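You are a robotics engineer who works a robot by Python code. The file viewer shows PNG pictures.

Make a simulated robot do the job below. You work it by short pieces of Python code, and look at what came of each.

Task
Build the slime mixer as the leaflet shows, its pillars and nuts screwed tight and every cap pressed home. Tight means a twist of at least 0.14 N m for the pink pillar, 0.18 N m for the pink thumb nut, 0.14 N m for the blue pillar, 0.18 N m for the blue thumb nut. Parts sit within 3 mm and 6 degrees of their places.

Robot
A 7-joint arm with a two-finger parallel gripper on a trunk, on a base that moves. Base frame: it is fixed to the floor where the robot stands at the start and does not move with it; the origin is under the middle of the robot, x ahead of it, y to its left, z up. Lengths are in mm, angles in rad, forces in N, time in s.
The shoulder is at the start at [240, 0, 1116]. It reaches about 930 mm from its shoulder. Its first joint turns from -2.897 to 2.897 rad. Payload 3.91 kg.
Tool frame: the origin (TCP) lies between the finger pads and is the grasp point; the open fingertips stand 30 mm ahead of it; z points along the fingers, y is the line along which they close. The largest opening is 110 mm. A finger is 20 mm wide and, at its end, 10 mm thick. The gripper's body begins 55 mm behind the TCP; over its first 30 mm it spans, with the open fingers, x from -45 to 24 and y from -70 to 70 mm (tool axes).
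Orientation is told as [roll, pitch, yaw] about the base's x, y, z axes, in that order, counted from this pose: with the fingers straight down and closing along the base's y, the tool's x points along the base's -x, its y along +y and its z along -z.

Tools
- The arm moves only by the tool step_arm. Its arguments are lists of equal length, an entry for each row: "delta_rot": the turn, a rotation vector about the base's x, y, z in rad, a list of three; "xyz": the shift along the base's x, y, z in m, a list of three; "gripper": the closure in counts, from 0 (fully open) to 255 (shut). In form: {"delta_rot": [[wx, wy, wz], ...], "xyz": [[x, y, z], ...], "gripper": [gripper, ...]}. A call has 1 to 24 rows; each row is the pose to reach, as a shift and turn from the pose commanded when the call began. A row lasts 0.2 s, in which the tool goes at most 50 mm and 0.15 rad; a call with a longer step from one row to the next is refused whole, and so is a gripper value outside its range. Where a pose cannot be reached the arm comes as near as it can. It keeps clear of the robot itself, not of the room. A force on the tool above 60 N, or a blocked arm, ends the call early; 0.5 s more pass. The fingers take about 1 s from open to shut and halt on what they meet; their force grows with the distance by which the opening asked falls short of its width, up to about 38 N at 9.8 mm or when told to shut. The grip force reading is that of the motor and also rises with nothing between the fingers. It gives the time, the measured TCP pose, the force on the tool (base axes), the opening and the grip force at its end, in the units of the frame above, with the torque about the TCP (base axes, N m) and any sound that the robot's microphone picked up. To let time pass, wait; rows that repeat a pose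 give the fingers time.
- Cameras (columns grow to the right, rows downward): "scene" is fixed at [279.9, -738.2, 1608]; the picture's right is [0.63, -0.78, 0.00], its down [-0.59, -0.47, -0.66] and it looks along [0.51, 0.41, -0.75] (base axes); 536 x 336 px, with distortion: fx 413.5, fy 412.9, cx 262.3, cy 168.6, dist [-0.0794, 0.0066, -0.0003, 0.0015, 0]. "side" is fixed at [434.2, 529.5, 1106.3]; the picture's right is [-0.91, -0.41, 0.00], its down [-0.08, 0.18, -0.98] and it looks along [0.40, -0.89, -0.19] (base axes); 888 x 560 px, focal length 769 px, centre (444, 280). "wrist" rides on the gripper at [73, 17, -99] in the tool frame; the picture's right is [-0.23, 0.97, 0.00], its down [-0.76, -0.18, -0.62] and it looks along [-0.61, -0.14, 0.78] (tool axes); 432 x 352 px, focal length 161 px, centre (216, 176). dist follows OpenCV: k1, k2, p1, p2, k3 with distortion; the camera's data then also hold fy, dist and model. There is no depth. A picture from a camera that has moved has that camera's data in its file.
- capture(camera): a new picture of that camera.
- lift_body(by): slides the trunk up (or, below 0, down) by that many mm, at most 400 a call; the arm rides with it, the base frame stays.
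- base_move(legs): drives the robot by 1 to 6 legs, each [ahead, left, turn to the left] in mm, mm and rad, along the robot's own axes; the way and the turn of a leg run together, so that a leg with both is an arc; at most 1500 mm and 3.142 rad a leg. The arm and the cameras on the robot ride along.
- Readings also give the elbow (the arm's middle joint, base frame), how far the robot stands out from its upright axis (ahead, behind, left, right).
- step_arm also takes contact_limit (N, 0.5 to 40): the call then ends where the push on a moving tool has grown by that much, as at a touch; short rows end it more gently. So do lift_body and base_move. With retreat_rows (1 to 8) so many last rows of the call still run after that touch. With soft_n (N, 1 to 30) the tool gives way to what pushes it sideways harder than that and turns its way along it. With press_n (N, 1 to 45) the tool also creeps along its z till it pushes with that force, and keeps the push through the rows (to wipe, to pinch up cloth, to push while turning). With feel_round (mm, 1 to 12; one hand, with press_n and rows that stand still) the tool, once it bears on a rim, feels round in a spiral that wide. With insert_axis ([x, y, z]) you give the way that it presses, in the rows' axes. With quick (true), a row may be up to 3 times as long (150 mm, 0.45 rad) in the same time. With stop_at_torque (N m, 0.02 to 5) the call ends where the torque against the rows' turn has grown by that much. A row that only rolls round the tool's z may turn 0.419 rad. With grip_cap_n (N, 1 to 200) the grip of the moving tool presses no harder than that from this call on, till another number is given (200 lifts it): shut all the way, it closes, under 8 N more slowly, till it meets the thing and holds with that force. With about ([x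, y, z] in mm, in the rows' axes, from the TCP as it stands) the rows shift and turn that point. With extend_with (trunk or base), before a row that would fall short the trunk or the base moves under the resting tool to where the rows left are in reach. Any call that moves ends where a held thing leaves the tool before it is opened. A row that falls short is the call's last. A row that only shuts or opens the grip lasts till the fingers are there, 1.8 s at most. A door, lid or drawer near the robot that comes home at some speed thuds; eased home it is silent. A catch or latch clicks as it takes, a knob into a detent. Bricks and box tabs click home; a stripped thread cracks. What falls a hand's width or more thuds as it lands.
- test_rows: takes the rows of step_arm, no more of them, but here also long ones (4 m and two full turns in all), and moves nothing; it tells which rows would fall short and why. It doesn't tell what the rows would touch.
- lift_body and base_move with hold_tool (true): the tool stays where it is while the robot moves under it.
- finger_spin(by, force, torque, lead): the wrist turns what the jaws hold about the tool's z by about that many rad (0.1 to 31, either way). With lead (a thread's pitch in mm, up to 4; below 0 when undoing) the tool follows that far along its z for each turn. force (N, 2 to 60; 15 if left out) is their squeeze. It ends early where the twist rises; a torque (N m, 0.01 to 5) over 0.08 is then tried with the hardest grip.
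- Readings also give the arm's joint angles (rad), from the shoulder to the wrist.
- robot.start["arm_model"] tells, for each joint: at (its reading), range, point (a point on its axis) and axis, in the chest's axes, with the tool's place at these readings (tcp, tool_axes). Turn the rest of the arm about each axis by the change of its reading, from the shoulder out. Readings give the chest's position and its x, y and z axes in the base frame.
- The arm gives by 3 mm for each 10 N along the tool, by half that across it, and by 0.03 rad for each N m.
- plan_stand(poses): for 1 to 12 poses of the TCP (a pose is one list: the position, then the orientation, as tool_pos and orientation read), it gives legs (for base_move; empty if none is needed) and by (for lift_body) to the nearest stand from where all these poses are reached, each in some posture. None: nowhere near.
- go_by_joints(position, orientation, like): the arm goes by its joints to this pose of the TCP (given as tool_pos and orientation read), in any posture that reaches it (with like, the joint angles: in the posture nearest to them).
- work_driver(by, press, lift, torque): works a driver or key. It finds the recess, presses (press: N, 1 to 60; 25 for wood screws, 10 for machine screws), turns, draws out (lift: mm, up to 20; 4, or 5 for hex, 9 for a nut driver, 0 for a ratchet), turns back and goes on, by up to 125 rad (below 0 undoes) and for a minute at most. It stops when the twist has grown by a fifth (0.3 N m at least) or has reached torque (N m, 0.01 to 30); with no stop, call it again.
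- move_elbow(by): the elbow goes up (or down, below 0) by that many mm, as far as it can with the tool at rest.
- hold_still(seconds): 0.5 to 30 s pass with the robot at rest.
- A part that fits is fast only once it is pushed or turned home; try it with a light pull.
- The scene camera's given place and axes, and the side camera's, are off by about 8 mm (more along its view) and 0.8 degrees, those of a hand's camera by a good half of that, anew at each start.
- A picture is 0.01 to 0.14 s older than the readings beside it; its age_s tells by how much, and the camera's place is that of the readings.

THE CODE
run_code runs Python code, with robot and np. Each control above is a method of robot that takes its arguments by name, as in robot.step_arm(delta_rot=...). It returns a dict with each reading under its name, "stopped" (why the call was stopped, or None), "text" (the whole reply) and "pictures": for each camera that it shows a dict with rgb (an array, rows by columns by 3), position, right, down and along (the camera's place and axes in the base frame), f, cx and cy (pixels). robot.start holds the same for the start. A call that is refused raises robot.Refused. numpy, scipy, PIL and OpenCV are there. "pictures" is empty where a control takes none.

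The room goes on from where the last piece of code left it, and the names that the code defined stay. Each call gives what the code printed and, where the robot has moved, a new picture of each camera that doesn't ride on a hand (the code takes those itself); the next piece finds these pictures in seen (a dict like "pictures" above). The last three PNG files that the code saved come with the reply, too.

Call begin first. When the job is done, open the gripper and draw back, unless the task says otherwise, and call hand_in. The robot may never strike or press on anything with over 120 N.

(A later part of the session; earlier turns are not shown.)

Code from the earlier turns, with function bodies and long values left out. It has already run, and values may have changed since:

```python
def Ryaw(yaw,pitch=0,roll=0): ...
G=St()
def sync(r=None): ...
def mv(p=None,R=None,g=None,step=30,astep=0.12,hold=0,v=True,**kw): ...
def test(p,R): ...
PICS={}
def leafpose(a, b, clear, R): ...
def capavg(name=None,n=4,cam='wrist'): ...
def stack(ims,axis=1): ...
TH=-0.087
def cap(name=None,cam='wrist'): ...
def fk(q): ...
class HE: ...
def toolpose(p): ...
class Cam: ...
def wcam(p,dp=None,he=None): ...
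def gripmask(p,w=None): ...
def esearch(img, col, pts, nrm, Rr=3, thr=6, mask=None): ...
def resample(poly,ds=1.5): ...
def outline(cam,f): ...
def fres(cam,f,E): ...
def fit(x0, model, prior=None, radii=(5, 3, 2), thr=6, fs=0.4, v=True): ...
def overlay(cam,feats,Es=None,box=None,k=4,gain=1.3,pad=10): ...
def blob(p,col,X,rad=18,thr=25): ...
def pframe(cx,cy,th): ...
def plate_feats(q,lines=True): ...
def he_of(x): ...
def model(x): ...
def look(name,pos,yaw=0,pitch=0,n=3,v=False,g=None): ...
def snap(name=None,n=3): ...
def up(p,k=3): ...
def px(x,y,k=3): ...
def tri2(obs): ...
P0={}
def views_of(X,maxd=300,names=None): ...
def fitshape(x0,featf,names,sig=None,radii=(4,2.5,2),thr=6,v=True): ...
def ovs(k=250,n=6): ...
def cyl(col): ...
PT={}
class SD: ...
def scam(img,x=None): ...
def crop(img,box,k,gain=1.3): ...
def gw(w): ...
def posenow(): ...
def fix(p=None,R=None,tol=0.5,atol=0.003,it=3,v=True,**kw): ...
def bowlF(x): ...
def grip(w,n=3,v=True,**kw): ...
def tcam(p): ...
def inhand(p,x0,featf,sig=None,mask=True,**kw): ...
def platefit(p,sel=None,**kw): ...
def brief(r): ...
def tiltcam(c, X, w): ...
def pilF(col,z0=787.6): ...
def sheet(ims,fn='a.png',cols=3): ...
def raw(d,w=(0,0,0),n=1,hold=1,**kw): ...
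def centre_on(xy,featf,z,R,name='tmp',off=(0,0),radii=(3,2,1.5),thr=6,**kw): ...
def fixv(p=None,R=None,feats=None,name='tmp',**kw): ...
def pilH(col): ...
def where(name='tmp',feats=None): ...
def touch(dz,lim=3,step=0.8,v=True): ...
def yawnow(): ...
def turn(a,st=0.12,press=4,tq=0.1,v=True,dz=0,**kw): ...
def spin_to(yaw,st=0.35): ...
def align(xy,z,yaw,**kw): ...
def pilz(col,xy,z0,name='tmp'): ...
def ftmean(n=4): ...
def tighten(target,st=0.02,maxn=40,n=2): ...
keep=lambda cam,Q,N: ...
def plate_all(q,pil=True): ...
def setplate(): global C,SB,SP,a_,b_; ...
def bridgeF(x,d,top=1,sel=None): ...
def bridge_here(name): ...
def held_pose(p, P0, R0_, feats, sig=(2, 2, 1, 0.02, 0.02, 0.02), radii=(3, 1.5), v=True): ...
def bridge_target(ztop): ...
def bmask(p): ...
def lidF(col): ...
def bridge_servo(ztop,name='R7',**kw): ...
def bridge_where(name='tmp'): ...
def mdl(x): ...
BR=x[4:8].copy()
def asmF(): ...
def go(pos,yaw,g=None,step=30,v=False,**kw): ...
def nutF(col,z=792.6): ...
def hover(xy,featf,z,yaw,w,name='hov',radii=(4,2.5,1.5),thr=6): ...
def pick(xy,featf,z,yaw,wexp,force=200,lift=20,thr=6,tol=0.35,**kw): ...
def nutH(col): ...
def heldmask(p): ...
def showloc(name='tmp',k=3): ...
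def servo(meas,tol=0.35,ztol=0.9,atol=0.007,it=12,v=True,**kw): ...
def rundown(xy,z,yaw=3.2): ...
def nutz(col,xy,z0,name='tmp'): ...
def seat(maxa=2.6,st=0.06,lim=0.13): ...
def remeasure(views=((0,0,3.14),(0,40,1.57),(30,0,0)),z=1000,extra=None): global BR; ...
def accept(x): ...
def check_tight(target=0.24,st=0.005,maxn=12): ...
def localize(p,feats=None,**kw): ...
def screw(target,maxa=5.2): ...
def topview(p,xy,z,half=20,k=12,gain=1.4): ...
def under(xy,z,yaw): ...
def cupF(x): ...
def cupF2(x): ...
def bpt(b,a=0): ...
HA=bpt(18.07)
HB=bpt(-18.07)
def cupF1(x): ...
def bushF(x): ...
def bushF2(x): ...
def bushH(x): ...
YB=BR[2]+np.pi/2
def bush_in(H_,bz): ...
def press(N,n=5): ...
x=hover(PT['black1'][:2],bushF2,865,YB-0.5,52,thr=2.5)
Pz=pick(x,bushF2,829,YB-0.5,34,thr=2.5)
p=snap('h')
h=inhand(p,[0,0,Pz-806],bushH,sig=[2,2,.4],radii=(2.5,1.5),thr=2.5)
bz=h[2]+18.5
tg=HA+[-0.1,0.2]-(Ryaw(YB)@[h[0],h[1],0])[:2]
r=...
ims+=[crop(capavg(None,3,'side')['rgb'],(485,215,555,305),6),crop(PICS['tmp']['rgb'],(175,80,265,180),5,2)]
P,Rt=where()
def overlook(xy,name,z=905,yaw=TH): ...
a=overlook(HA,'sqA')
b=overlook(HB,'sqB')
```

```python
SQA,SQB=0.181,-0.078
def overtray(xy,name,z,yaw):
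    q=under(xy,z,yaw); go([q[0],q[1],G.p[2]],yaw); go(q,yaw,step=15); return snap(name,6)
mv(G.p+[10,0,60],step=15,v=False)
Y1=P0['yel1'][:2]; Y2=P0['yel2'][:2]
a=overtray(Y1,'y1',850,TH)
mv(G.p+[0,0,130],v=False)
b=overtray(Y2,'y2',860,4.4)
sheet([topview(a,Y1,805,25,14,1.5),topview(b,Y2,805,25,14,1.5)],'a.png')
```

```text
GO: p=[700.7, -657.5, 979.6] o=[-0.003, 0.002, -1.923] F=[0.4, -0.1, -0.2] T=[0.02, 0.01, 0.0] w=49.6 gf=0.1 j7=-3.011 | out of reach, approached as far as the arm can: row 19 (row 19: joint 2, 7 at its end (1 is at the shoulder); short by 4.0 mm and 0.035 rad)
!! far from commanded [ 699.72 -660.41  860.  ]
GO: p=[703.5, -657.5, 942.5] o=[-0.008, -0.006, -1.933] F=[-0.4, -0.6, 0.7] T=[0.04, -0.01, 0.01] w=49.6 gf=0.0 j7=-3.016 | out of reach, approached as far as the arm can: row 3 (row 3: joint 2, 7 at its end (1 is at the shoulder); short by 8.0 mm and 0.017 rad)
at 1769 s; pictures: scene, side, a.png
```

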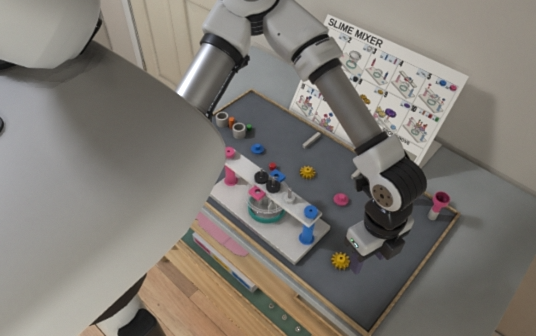

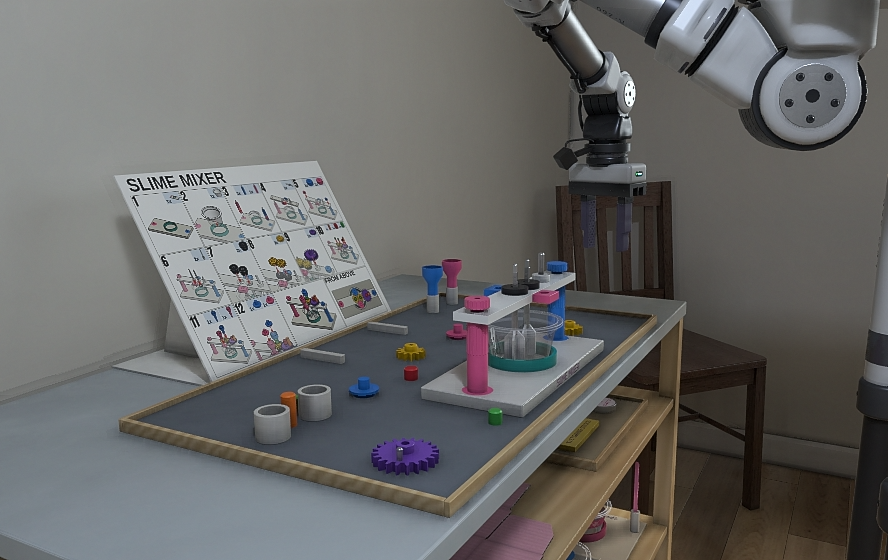

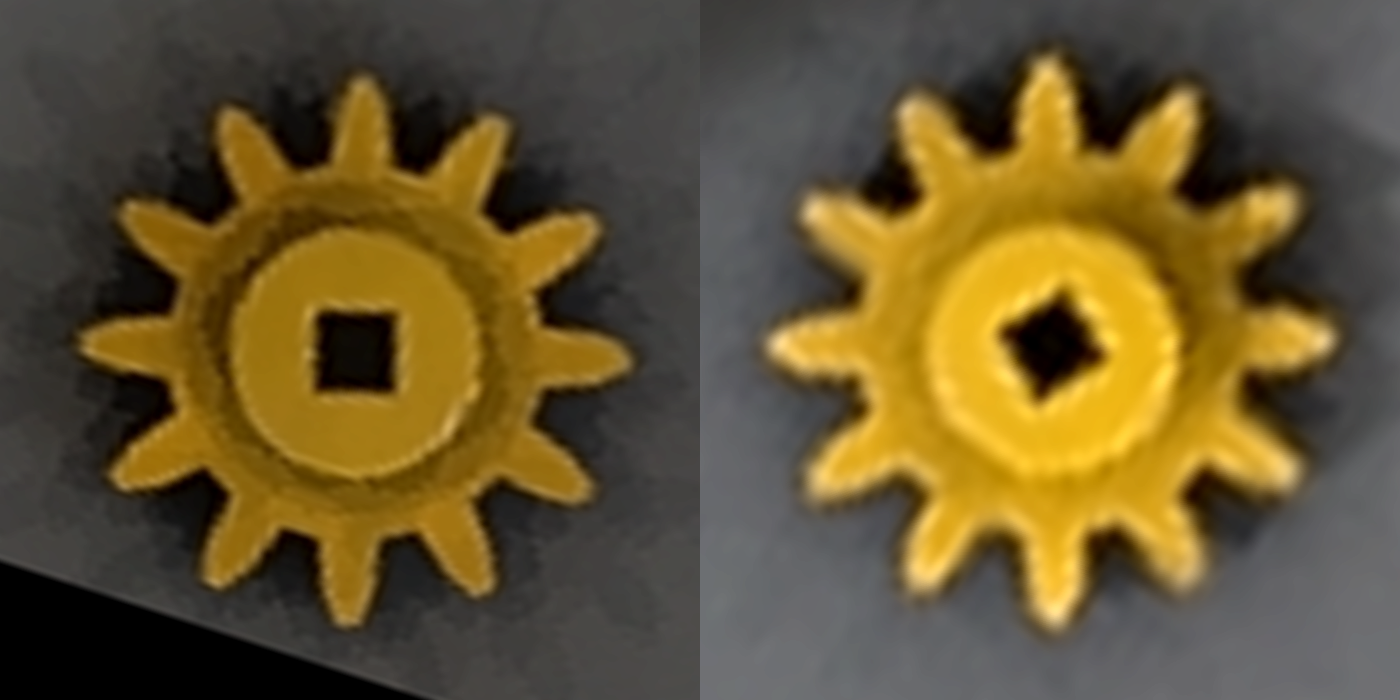

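```python
_outline=outline
def outline(cam,f):
    Q,N=_outline(cam,f)
    if f[0]=='line' and len(Q)>3:
        L=np.linalg.norm(Q[-1]-Q[0])
        if L<40:
            k=max(3,int(L)); i=np.round(np.linspace(0,len(Q)-1,k)).astype(int); Q,N=Q[i],N[i]
    return Q,N
def gearF(c,th,ztop,d,sg=1,col='yellow',nt=12,hole=True,hubh=8):
    # c: centre xy; th: turn; ztop: top of the hub; sg=+1 room, -1 tool frame
    hs,r0,w0,r1,w1=d; F=[]; zt=ztop-sg*hubh
    def P(r,w,t,z): return np.array([c[0]+r*np.cos(t)-w*np.sin(t),c[1]+r*np.sin(t)+w*np.cos(t),z])
    if hole:
        for k in range(4):
            t=th+k*np.pi/2; F.append(('line',col,(P(hs,-hs*.75,t,ztop),P(hs,hs*.75,t,ztop),P(hs+3,0,t,ztop))))
    for k in range(nt):
        t=th+k*2*np.pi/nt
        for s_ in (-1,1):
            A,B=P(r0,s_*w0,t,zt),P(r1,s_*w1,t,zt); e=B-A; n=np.array([-e[1],e[0],0])*s_/np.linalg.norm(e)
            F.append(('line',col,(A,B,P(r0,-s_*w0,t,zt)),(lambda cam,Q,N,n=n,A=A: np.full(len(Q),(cam.o-A)@n<4))))
    return F
GD=np.array([3.1,16.5,1.9,20.2,0.9])
def gf(x): return gearF(x[:2],x[2],x[3],[x[4],16.5,x[5],20.2,x[6]])
x=fitshape([*(Y1+[0,-.4]),-0.03,805.3,3.1,1.9,0.9],gf,['y1','R1','S5','R4'],sig=[2,2,.1,1,.5,.5,.5],radii=(2,1.5,1.2)); print(x,x[2],fit.sd); PT['yel1']=x; ims=ovs(400,4)
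GD=np.array([x[4],16.5,x[5],20.2,x[6]])
x=fitshape([*Y2,0.532,805.3],lambda x:gearF(x[:2],x[2],x[3],GD),['y2','S3','S3b','C9'],sig=[2,2,.1,1],radii=(2,1.5,1.2)); print(x,x[2],fit.sd); PT['yel2']=x; ims+=ovs(400,4)
sheet(ims,cols=4)
```

```text
n 307 med|e| 0.13 inl 1.00
[ 909.52 -388.37   -0.03  804.21    2.89    2.17    1.16] -0.02940054868449003 [0.04 0.04 0.   0.14 0.06 0.07 0.06]
n 180 med|e| 0.22 inl 0.97
[ 740.89 -594.75    0.54  804.48] 0.5400123383483233 [0.09 0.1  0.   0.38]
at 1769 s; pictures: a.png
```

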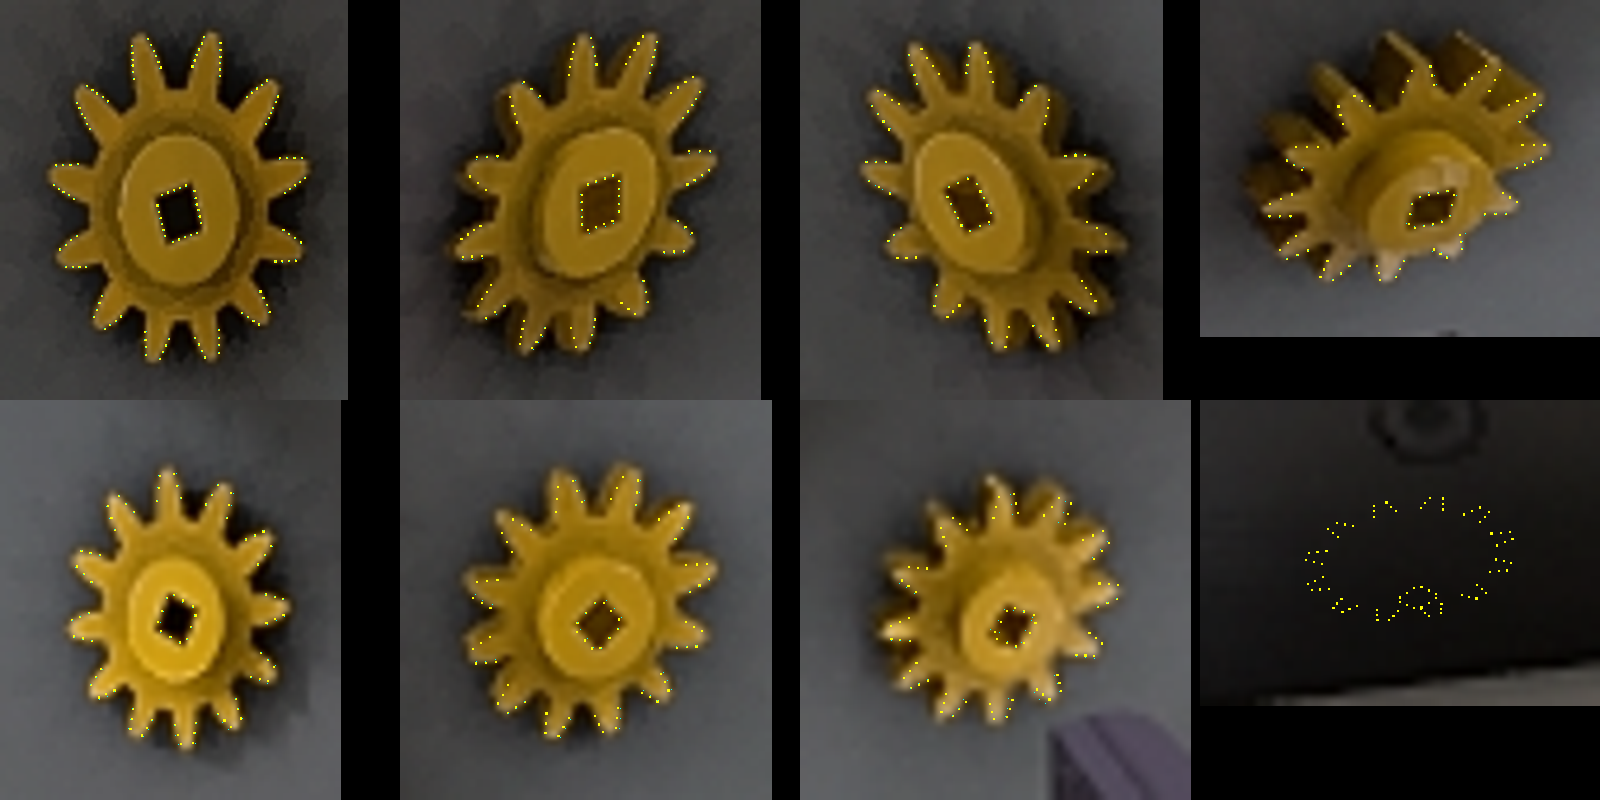

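```python
GD[0]=2.95; ZG=804.4
def gearF2(th): return lambda x: gearF(x[:2],th,ZG,GD)
yg=PT['yel2'][2]+np.radians(45)
sync(); go([741,-620,945],yg,step=15); print(G.last['joint angles'],G.last['elbow'])
x=hover(PT['yel2'][:2],gearF2(PT['yel2'][2]),860,yg,56,radii=(2.5,1.5))
assert np.linalg.norm(x-PT['yel2'][:2])<2
Pz=pick(x,gearF2(PT['yel2'][2]),819.8,yg,41,radii=(2,1.5))
def gear_inhand(p,Pz,th0):
    h=inhand(p,[0,0,th0,Pz-ZG],lambda x:gearF(x[:2],x[2],x[3],GD,sg=-1),sig=[2,2,.1,.4],radii=(2,1.5,1.2)); print('in hand',h,np.degrees(h[2]),fit.sd); return h
p=snap('h'); h=gear_inhand(p,Pz,np.radians(45))
sheet([up(p,2.5)]+ovs(500),'a.png')
```

```text
[-0.438, 1.723, 1.592, 2.22, 1.464, 1.459, 0.035] [782.2, -263.0, 1182.5]
n 48 med|e| 0.11 inl 1.00
   hover fit [ 741.26 -594.54] [0.37 0.22]
   servo 4 e [-0.02 -0.39  0.72] w [ 2.57  0.92 -3.89]
   part at [ 740.9 -594.8] edges 47
p=[741.8, -595.7, 820.7] o=[-0.001, 0.002, 1.33] F=[-0.2, -0.5, -0.2] T=[-0.02, 0.0, -0.01] w=38.8 gf=38.0 j7=0.031 | mean force: [-0.17, 0.09, 0.02]
n 36 med|e| 0.12 inl 1.00
in hand [-0.28  0.06  0.79 14.69] 45.44319553538582 [0.31 0.18 0.01 0.4 ]
at 1785 s; pictures: scene, side, a.png
```

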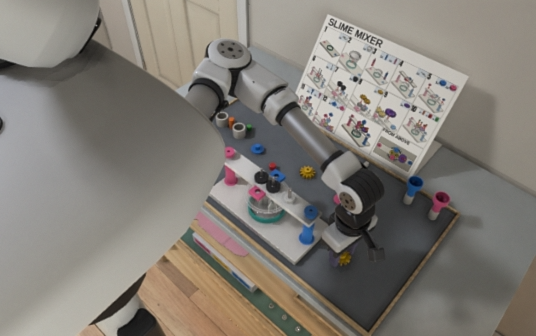

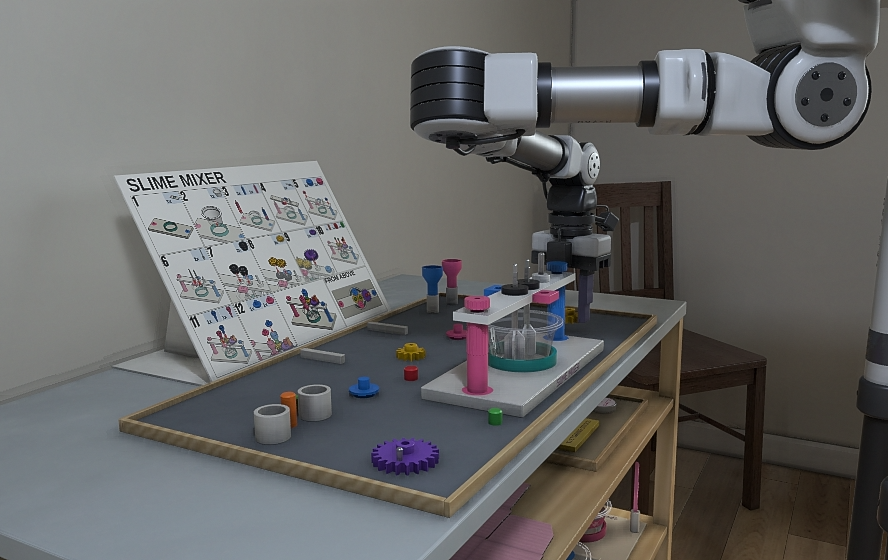

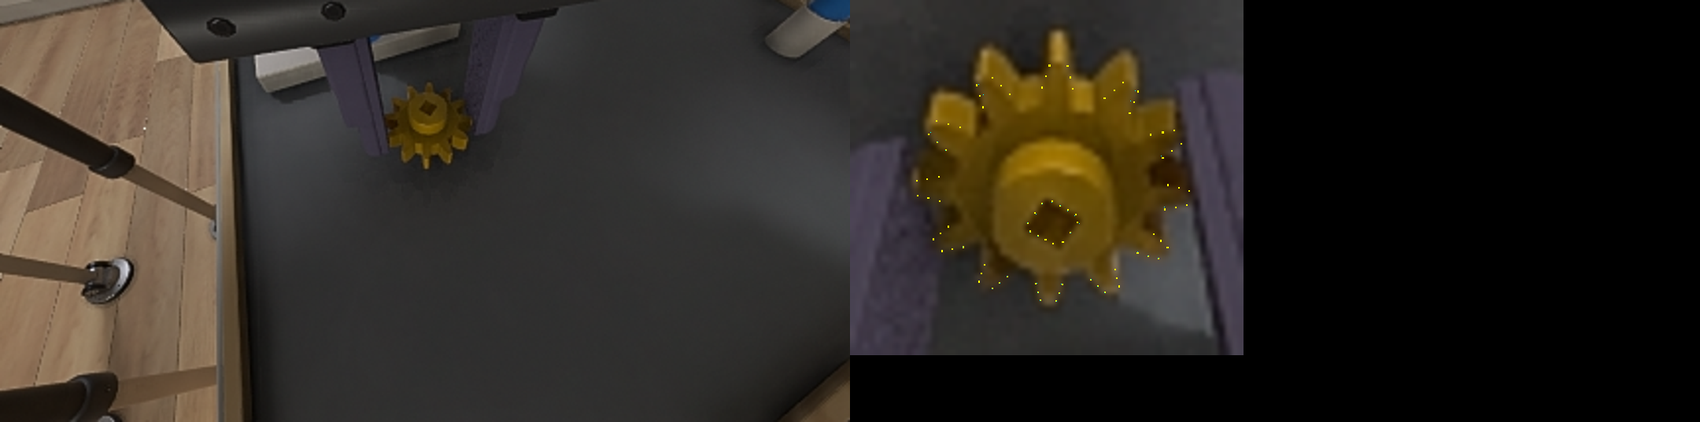

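```python
def gear_over(H_,SQ,h,k,dxy=(0,0)):
    yaw=SQ+h[2]+k*np.pi/2; R=Ryaw(yaw); bz=h[3]+17
    tg=H_+dxy-(R@[h[0],h[1],0])[:2]
    G.held=[(0,0,h[3],10),(0,0,h[3]+8,21),(0,0,bz,21)]
    mv([G.p[0],G.p[1],995],step=20,v=False)
    go([*tg,995],yaw,step=25); mv([*tg,935.5+bz],step=8,hold=1,v=False)
    fixv(tol=0.25)
    return tg,bz,yaw
def report(H_,bz):
    P,Rt=where(); print('   off',P[:2]-H_,'bottom z',P[2]-bz); return P[2]-bz
tg,bz,yaw=gear_over(HB,SQB,h,1,(-0.15,-0.3))
r=touch(8,lim=2,step=0.7); report(HB,bz)
if not r['stopped']:
    fixv([*tg,924.5+bz],tol=0.25)
    r=touch(8,lim=2,step=0.5); report(HB,bz)
sheet([crop(capavg(None,3,'side')['rgb'],(495,225,565,305),7),crop(PICS['tmp']['rgb'],(175,100,255,180),7,1.6)])
```

```text
servo 12 e [ 0.54  0.43 -0.24] w [-1.62  2.83 -3.83]
p=[744.2, -399.9, 960.7] o=[-0.004, 0.003, 2.291] F=[0.2, -0.2, 0.3] T=[0.01, -0.03, -0.06] w=38.8 gf=38.3 j7=-0.429
   off [-0.43 -0.29] bottom z 928.4761059993405
   servo 5 e [ 0.24 -0.16  0.09] w [-2.4   1.59 -4.49]
p=[745.0, -399.1, 949.1] o=[-0.004, 0.001, 2.29] F=[-0.5, 0.3, -0.1] T=[0.0, -0.02, -0.01] w=38.8 gf=38.6 j7=-0.436
   off [ 0.07 -0.72] bottom z 916.9682746570952
at 1806 s; pictures: scene, side, a.png
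```

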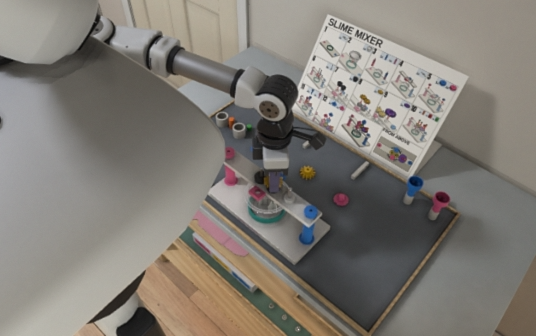

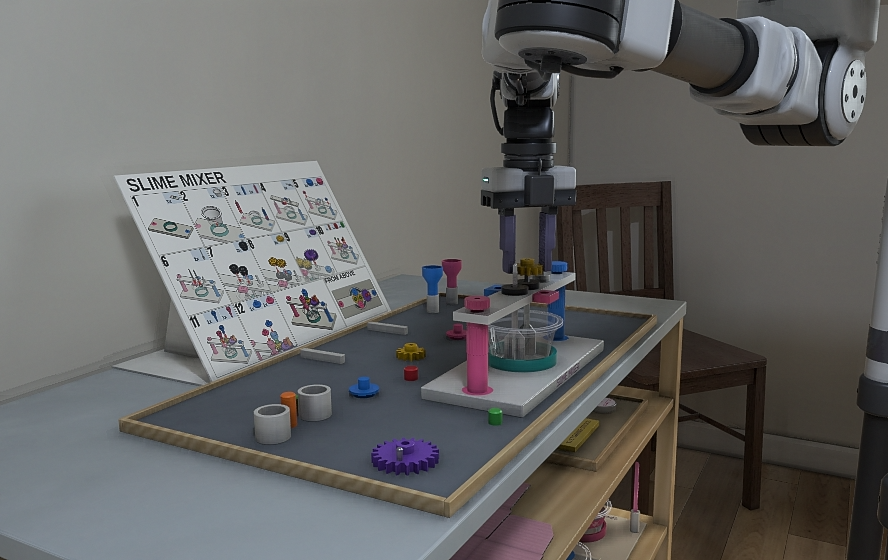

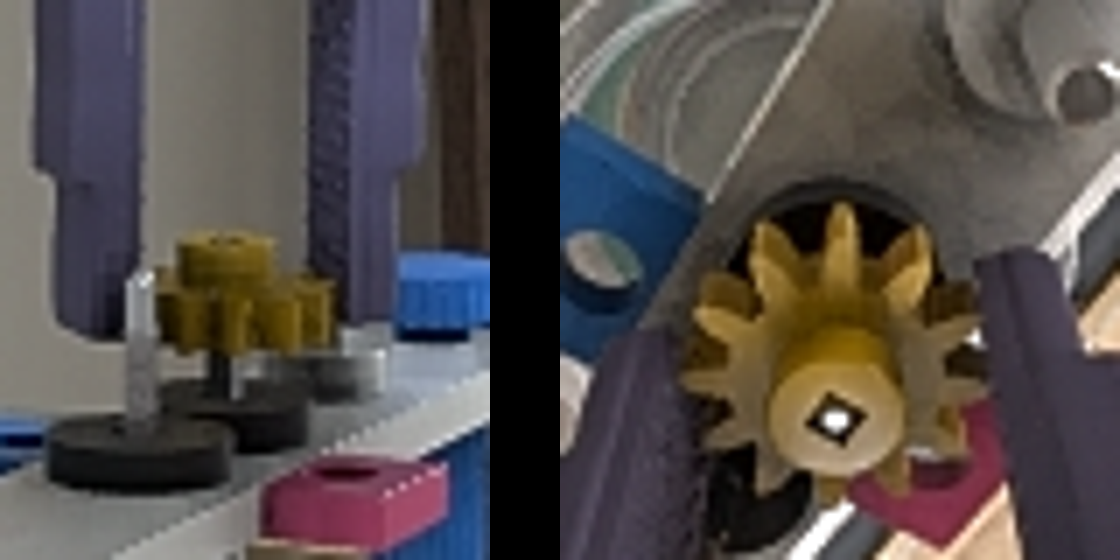

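```python
r=touch(15,lim=3,step=0.7); zb=report(HB,bz)
assert zb<906
press(5); report(HB,bz)
raw([0,0,2.2],hold=1)
grip(50); im=crop(capavg(None,3,'side')['rgb'],(495,235,565,315),7)
G.held=None
mv(G.p+[0,0,62],step=8,v=False)
yg=PT['yel1'][2]+np.radians(75)
go([900,-388,995],yg)
x=hover(PT['yel1'][:2],gearF2(PT['yel1'][2]),860,yg,56,radii=(2.5,1.5))
assert np.linalg.norm(x-PT['yel1'][:2])<2
Pz=pick(x,gearF2(PT['yel1'][2]),819.8,yg,41,radii=(2,1.5))
p=snap('h'); h=gear_inhand(p,Pz,np.radians(75))
sheet([im]+ovs(500),'a.png')
```

```text
p=[744.1, -398.5, 938.0] o=[-0.004, 0.001, 2.291] F=[-0.8, 0.1, -0.6] T=[-0.01, -0.02, -0.01] w=38.8 gf=38.0 j7=-0.443 | stopped in row 18: the force on the tool changed by as much as was asked
   off [-0.56 -0.66] bottom z 905.9142194403273
p=[745.3, -397.7, 937.2] o=[-0.003, 0.0, 2.291] F=[-0.5, -0.3, 5.7] T=[-0.01, 0.03, -0.02] w=38.8 gf=37.7 j7=-0.438 | mean force: [0.07, 0.36, 4.51]
   off [ 0.14 -0.06] bottom z 905.8171790899751
p=[745.8, -398.3, 938.4] o=[-0.005, 0.0, 2.291] F=[0.0, -0.1, -0.4] T=[0.0, -0.02, 0.0] w=49.9 gf=0.1 j7=-0.44 | mean force: [-0.06, 0.16, -0.22]
n 48 med|e| 0.14 inl 1.00
   hover fit [ 910.53 -388.19] [1.01 0.17]
   servo 1 e [ 0.13 -0.35  0.25] w [ 2.79 -3.38  1.07]
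   part at [ 911.12 -388.18] edges 48
p=[911.1, -387.9, 820.0] o=[0.002, 0.002, 1.279] F=[0.0, 0.6, 0.0] T=[0.01, -0.03, 0.0] w=39.1 gf=37.6 j7=0.883 | mean force: [0.01, -0.15, -0.08]
n 38 med|e| 0.13 inl 1.00
in hand [ 0.26 -0.12  1.31 15.17] 75.01368630746263 [0.3  0.17 0.01 0.39]
at 1826 s; pictures: scene, side, a.png
```

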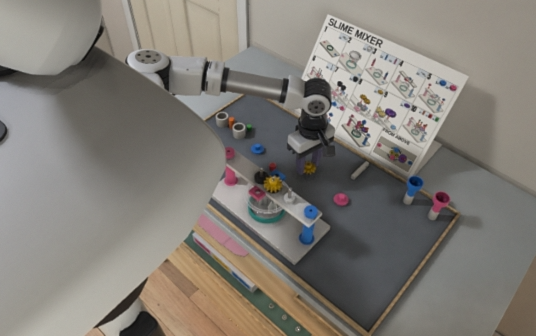

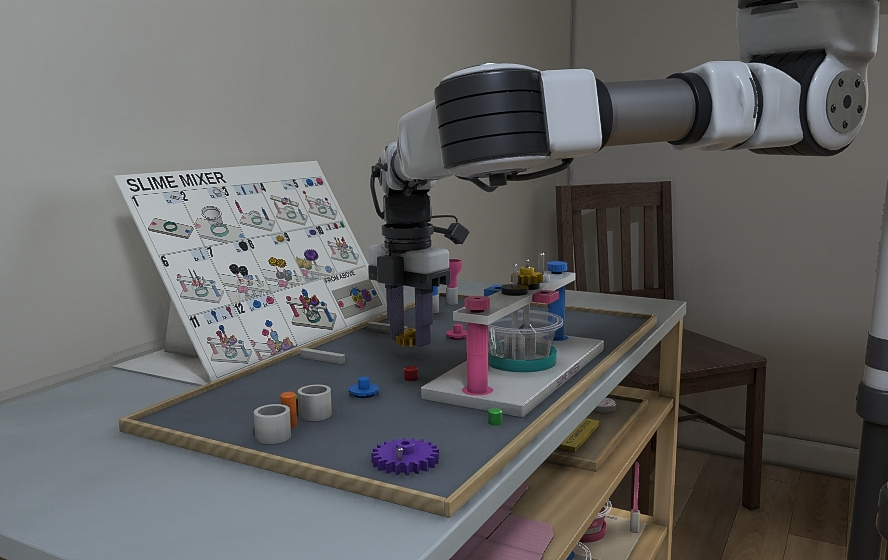

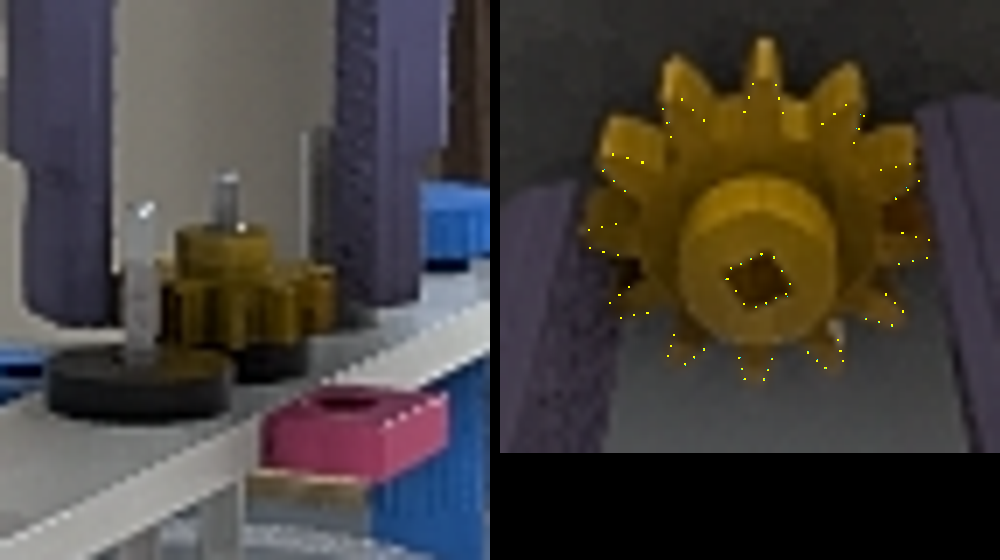

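```python
tg,bz,yaw=gear_over(HA,SQA,h,0,(0.2,0.25))
def gear_on(H_,th,name='tmp',z=922.5):
    p=PICS[name]; c=wcam(p); m=heldmask(p)
    x0=np.array([*H_,th,z]); x=fit(x0,lambda x:[(c,m,gearF(x[:2],x[2],x[3],GD,hole=False))],lambda x:(x-x0)/[1,1,.1,1],radii=(2.5,1.5)); print('   gear',x[:2]-H_,np.degrees(x[2]),x[3]); return x
xB=gear_on(HB,SQB); ims=ovs(450)
r=touch(8,lim=2,step=0.7); report(HA,bz)
if not r['stopped']:
    fixv([*tg,925+bz],tol=0.25)
    r=touch(7.5,lim=2,step=0.5); report(HA,bz)
sheet(ims+[crop(capavg(None,3,'side')['rgb'],(485,225,555,305),7),crop(PICS['tmp']['rgb'],(170,60,260,180),5,1.6)])
```

```text
servo 12 e [ 0.14  0.35 -0.32] w [5.22 2.92 1.45]
n 46 med|e| 0.13 inl 1.00
   gear [-0.35  0.39] -4.0744554053333015 922.721516850779
p=[748.5, -363.8, 960.8] o=[-0.003, 0.006, 1.489] F=[-0.3, 1.2, -0.5] T=[0.02, 0.02, 0.03] w=39.1 gf=37.9 j7=0.497
   off [ 0.83 -0.38] bottom z 929.5093711650981
   servo 1 e [ 0.06 -0.08 -0.65] w [5.77 1.91 1.12]
p=[746.8, -361.4, 949.5] o=[-0.003, 0.006, 1.489] F=[0.2, -0.3, 0.0] T=[0.03, 0.0, 0.01] w=39.1 gf=38.2 j7=0.499
   off [-0.78  1.57] bottom z 916.9474865599999
at 1844 s; pictures: scene, side, a.png
```

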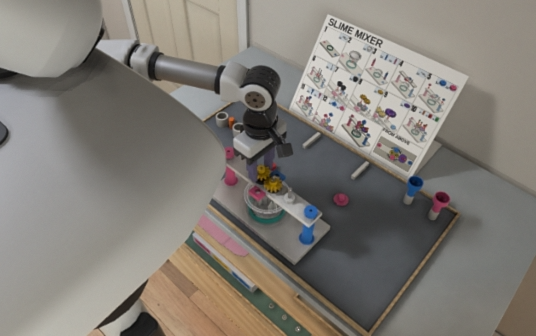

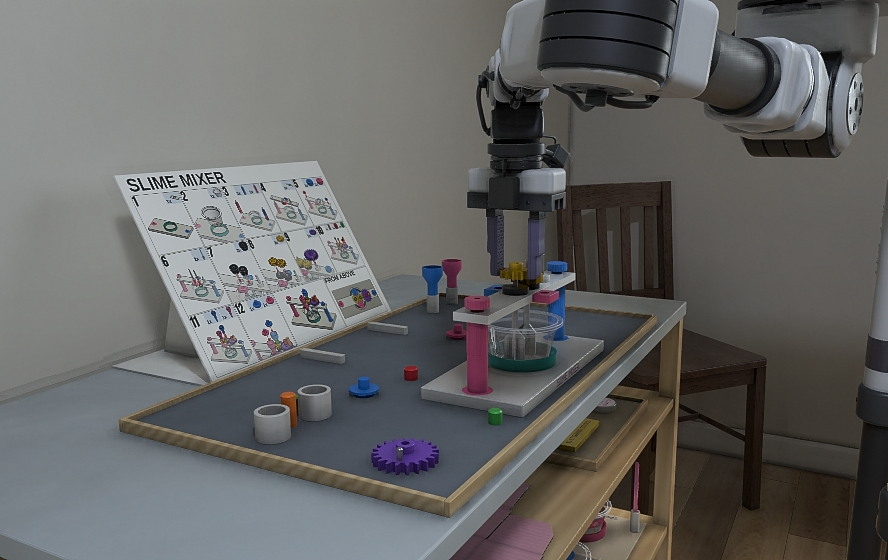

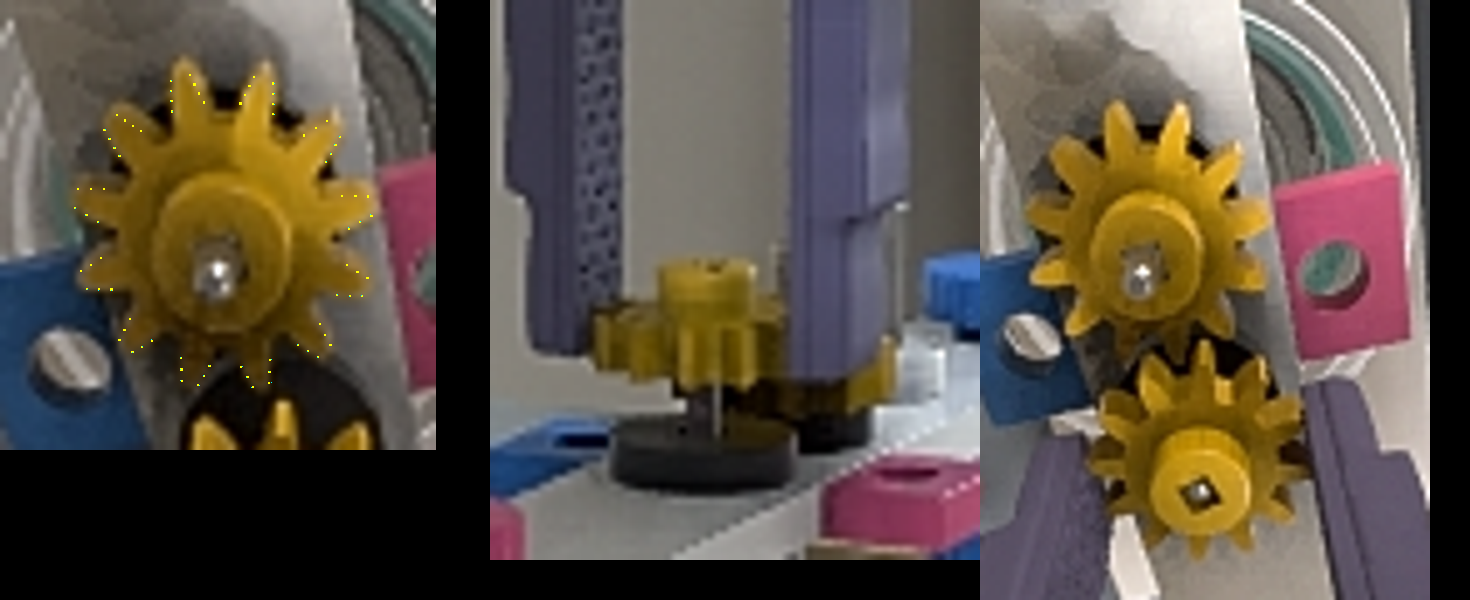

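```python
fixv([*tg,916.5+bz],tol=0.3)
r=touch(14,lim=3,step=0.6); zb=report(HA,bz)
sheet([crop(capavg(None,3,'side')['rgb'],(485,235,555,315),7),crop(PICS['tmp']['rgb'],(170,60,260,180),5,1.6)])
```

```text
servo 1 e [ 0.18 -0.24 -0.39] w [4.61 2.09 1.2 ]
p=[748.2, -361.5, 936.3] o=[-0.003, 0.006, 1.489] F=[0.8, -0.1, -0.3] T=[0.0, -0.02, -0.01] w=39.1 gf=37.6 j7=0.485 | stopped in row 24: the force on the tool changed by as much as was asked
   off [-0.42  0.48] bottom z 904.6127489485816
at 1850 s; pictures: scene, side, a.png
```

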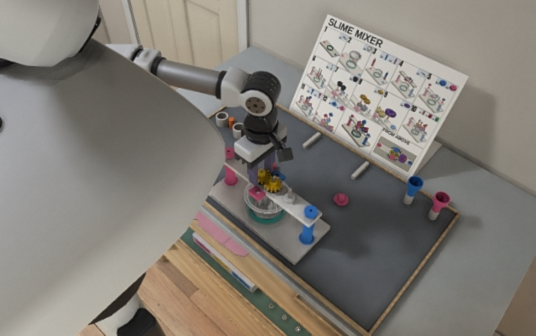

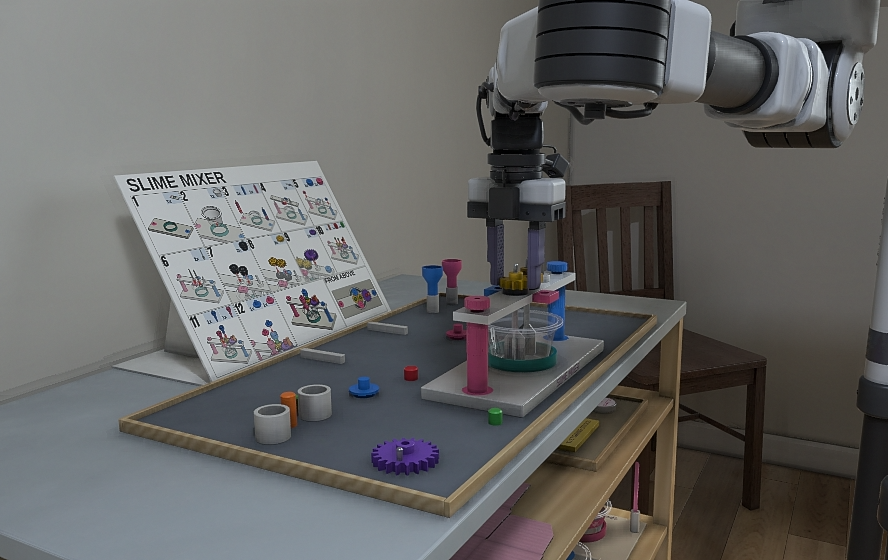

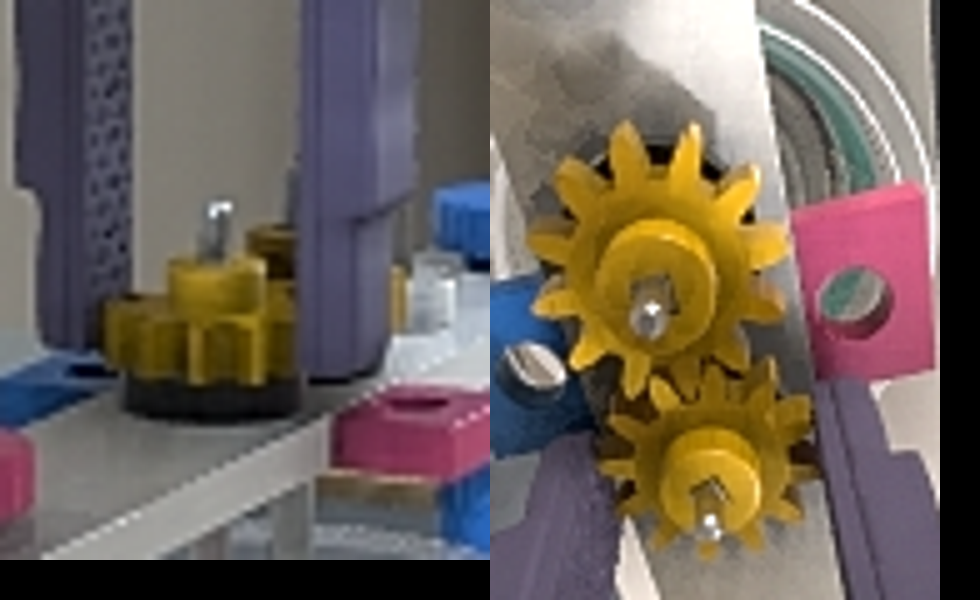

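```python
grip(50)
G.held=None
mv(G.p+[0,0,62],step=8,v=False)
PIN=bpt(-66)
a=overlook(PIN,'pin',z=915)
xB=gear_on(HB,SQB,'pin'); xA=gear_on(HA,SQA,'pin')
im1=topview(a,PIN,934.5,8,35,1.3); im2=topview(a,PIN,904,16,17.5,1.3)
mv(G.p+[10,0,90],step=15,v=False)
PU=P0['purple'][:2]
go([800,-150,1000],1.57)
b=overtray(PU,'pu',860,1.57)
sheet([im1,im2,topview(b,PU,797,40,7.5,1.5)],'a.png')
```

```text
p=[748.5, -361.3, 936.3] o=[-0.003, 0.006, 1.489] F=[0.1, 0.5, -0.2] T=[0.0, -0.01, 0.0] w=50.0 gf=0.0 j7=0.487 | mean force: [0.07, -0.05, 0.13]
n 45 med|e| 0.16 inl 1.00
   gear [-0.21  0.31] -4.061488165683137 922.5574070558517
n 43 med|e| 0.17 inl 0.98
   gear [ 0.06 -0.12] 9.964177613977945 922.4472712434493
at 1867 s; pictures: scene, side, a.png
```

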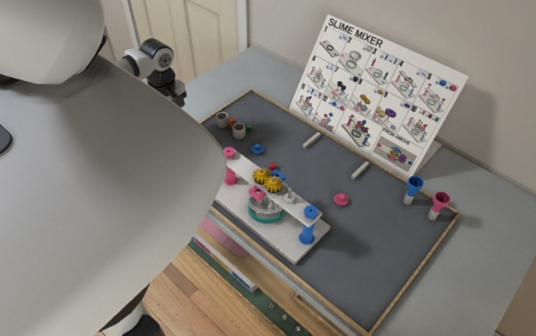

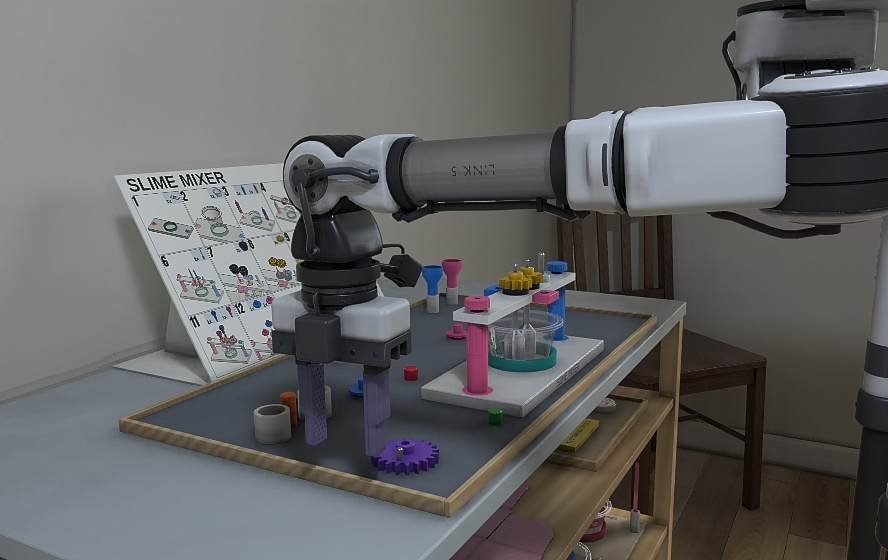

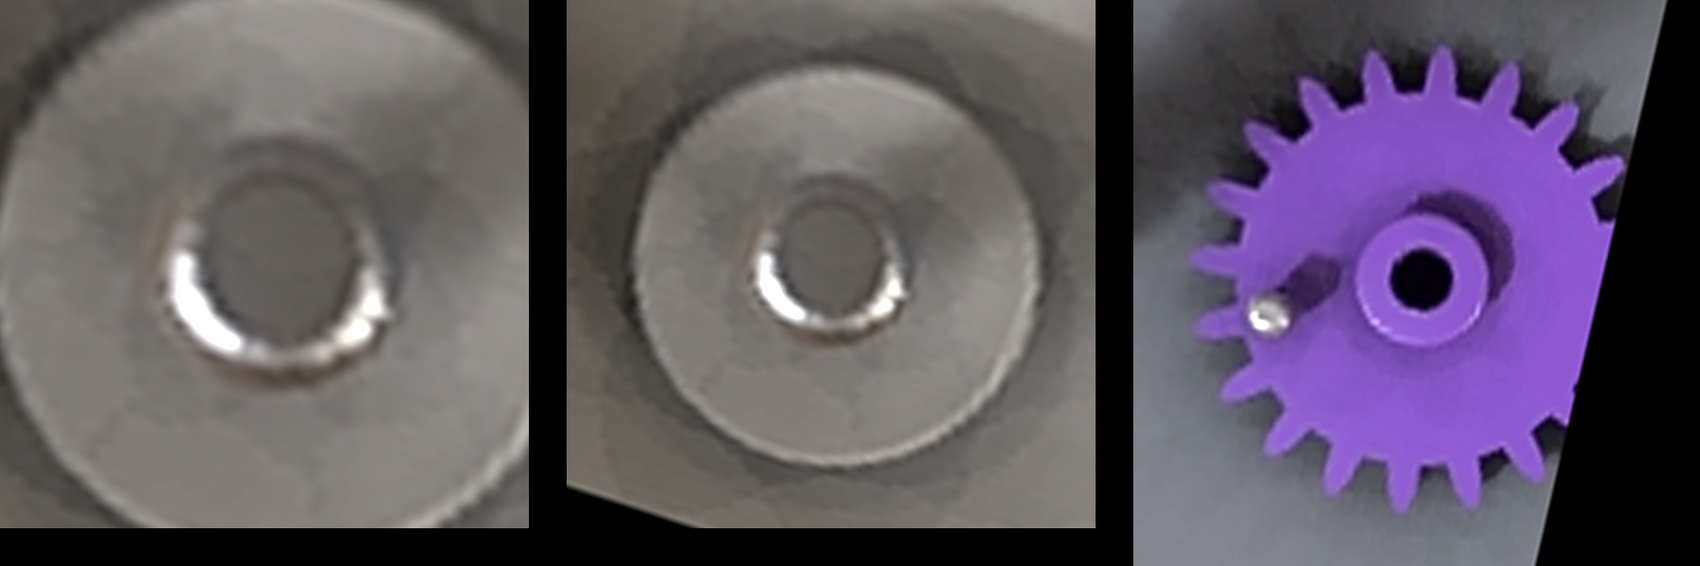

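```python
PIN=bpt(-66.3)
def purF(c,th,ztop,d,sg=1):
    return gearF(c,th,ztop,d,sg=sg,col='purple',nt=20,hole=False)+[('in','purple',[(c[0],c[1],ztop,d[0])])]
x=fitshape([762.1+.5,-84.5-.6,np.radians(102.7),804.4,4.2,2.0,1.1],lambda x:purF(x[:2],x[2],x[3],[x[4],28.5,x[5],32.2,x[6]]),['pu','S9','S8b','S8'],sig=[2,2,.1,1,.5,.5,.5],radii=(2,1.5,1.2)); print(x,np.degrees(x[2]),fit.sd); PT['purple']=x; ims=ovs(400,4)
PD=np.array([x[4],28.5,x[5],32.2,x[6]]); thp=x[2]
yg=thp+np.radians(81-90)
purF2=lambda x: purF(x[:2],thp,ZG,PD)
mv(G.p+[0,0,15],v=False)
x=hover(PT['purple'][:2],purF2,865,yg,82,radii=(2.5,1.5))
assert np.linalg.norm(x-PT['purple'][:2])<2.5
sheet(ims+ovs(400),cols=5)
```

```text
n 323 med|e| 0.19 inl 0.94
[762.64 -85.18   1.79 807.63   3.88   2.16   1.05] 102.59123816371655 [0.06 0.05 0.   0.26 0.09 0.07 0.08]
n 81 med|e| 0.12 inl 0.99
   hover fit [761.79 -85.5 ] [-0.85 -0.33]
at 1869 s; pictures: scene, side, a.png
```

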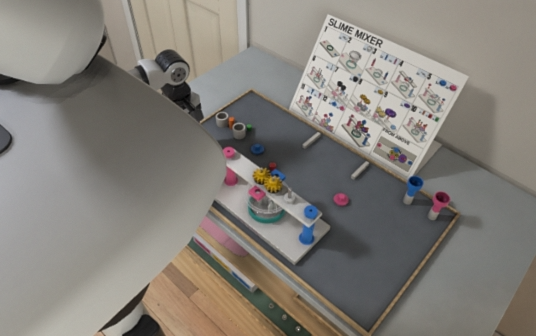

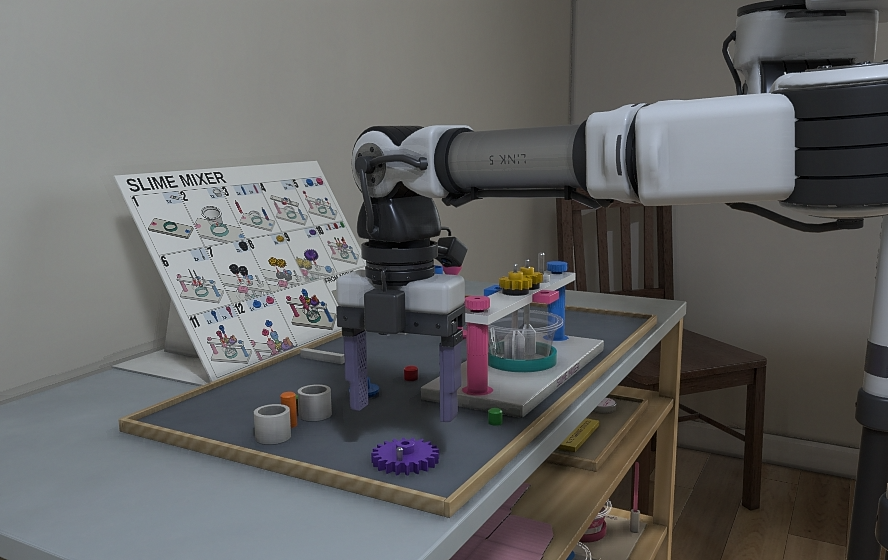

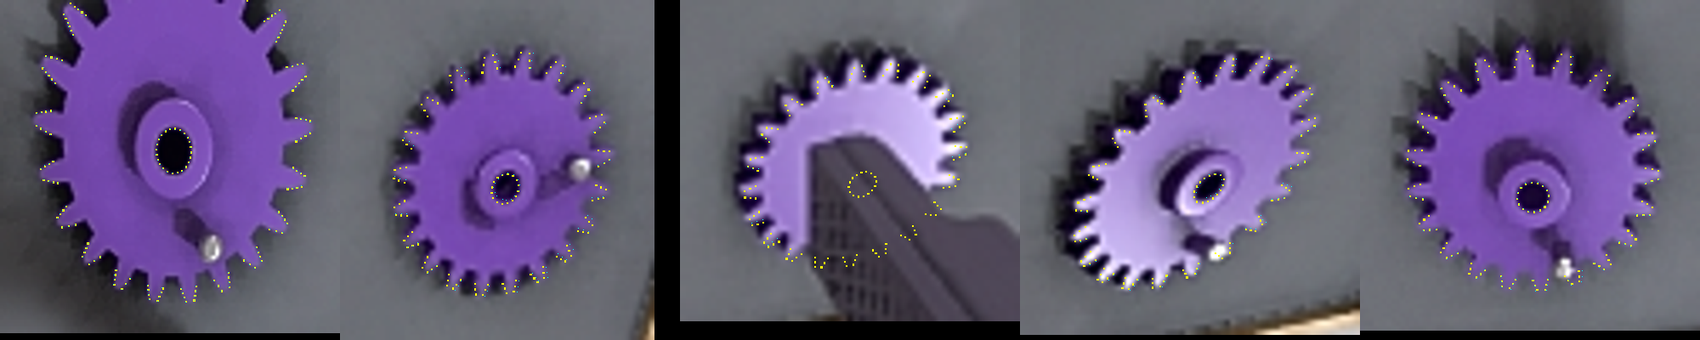

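```python
ZP=806.2
purF2=lambda x: purF(x[:2],thp,ZP,PD)
Pz=pick(x,purF2,820.8,yg,65,radii=(2,1.5))
p=snap('h')
h=inhand(p,[0,0,np.radians(180-9),Pz-ZP],lambda x:purF(x[:2],x[2],x[3],PD,sg=-1),sig=[2,2,.1,.7],radii=(2,1.5,1.2)); print('in hand',h,np.degrees(h[2]),fit.sd)
sheet([up(p,2.5)]+ovs(500),'a.png')
```

```text
servo 1 e [-0.24 -0.21 -0.68] w [-6.75 -3.87  2.78]
   part at [762.42 -85.33] edges 88
p=[761.5, -85.9, 821.9] o=[0.004, -0.007, 1.63] F=[-0.2, -0.1, 0.5] T=[0.0, 0.0, 0.01] w=63.6 gf=37.6 j7=1.234 | mean force: [-0.1, -0.29, -0.17]
n 71 med|e| 0.11 inl 1.00
in hand [ 0.39  0.15  2.98 15.24] 170.65117207684708 [0.43 0.14 0.   0.62]
at 1876 s; pictures: scene, side, a.png
```

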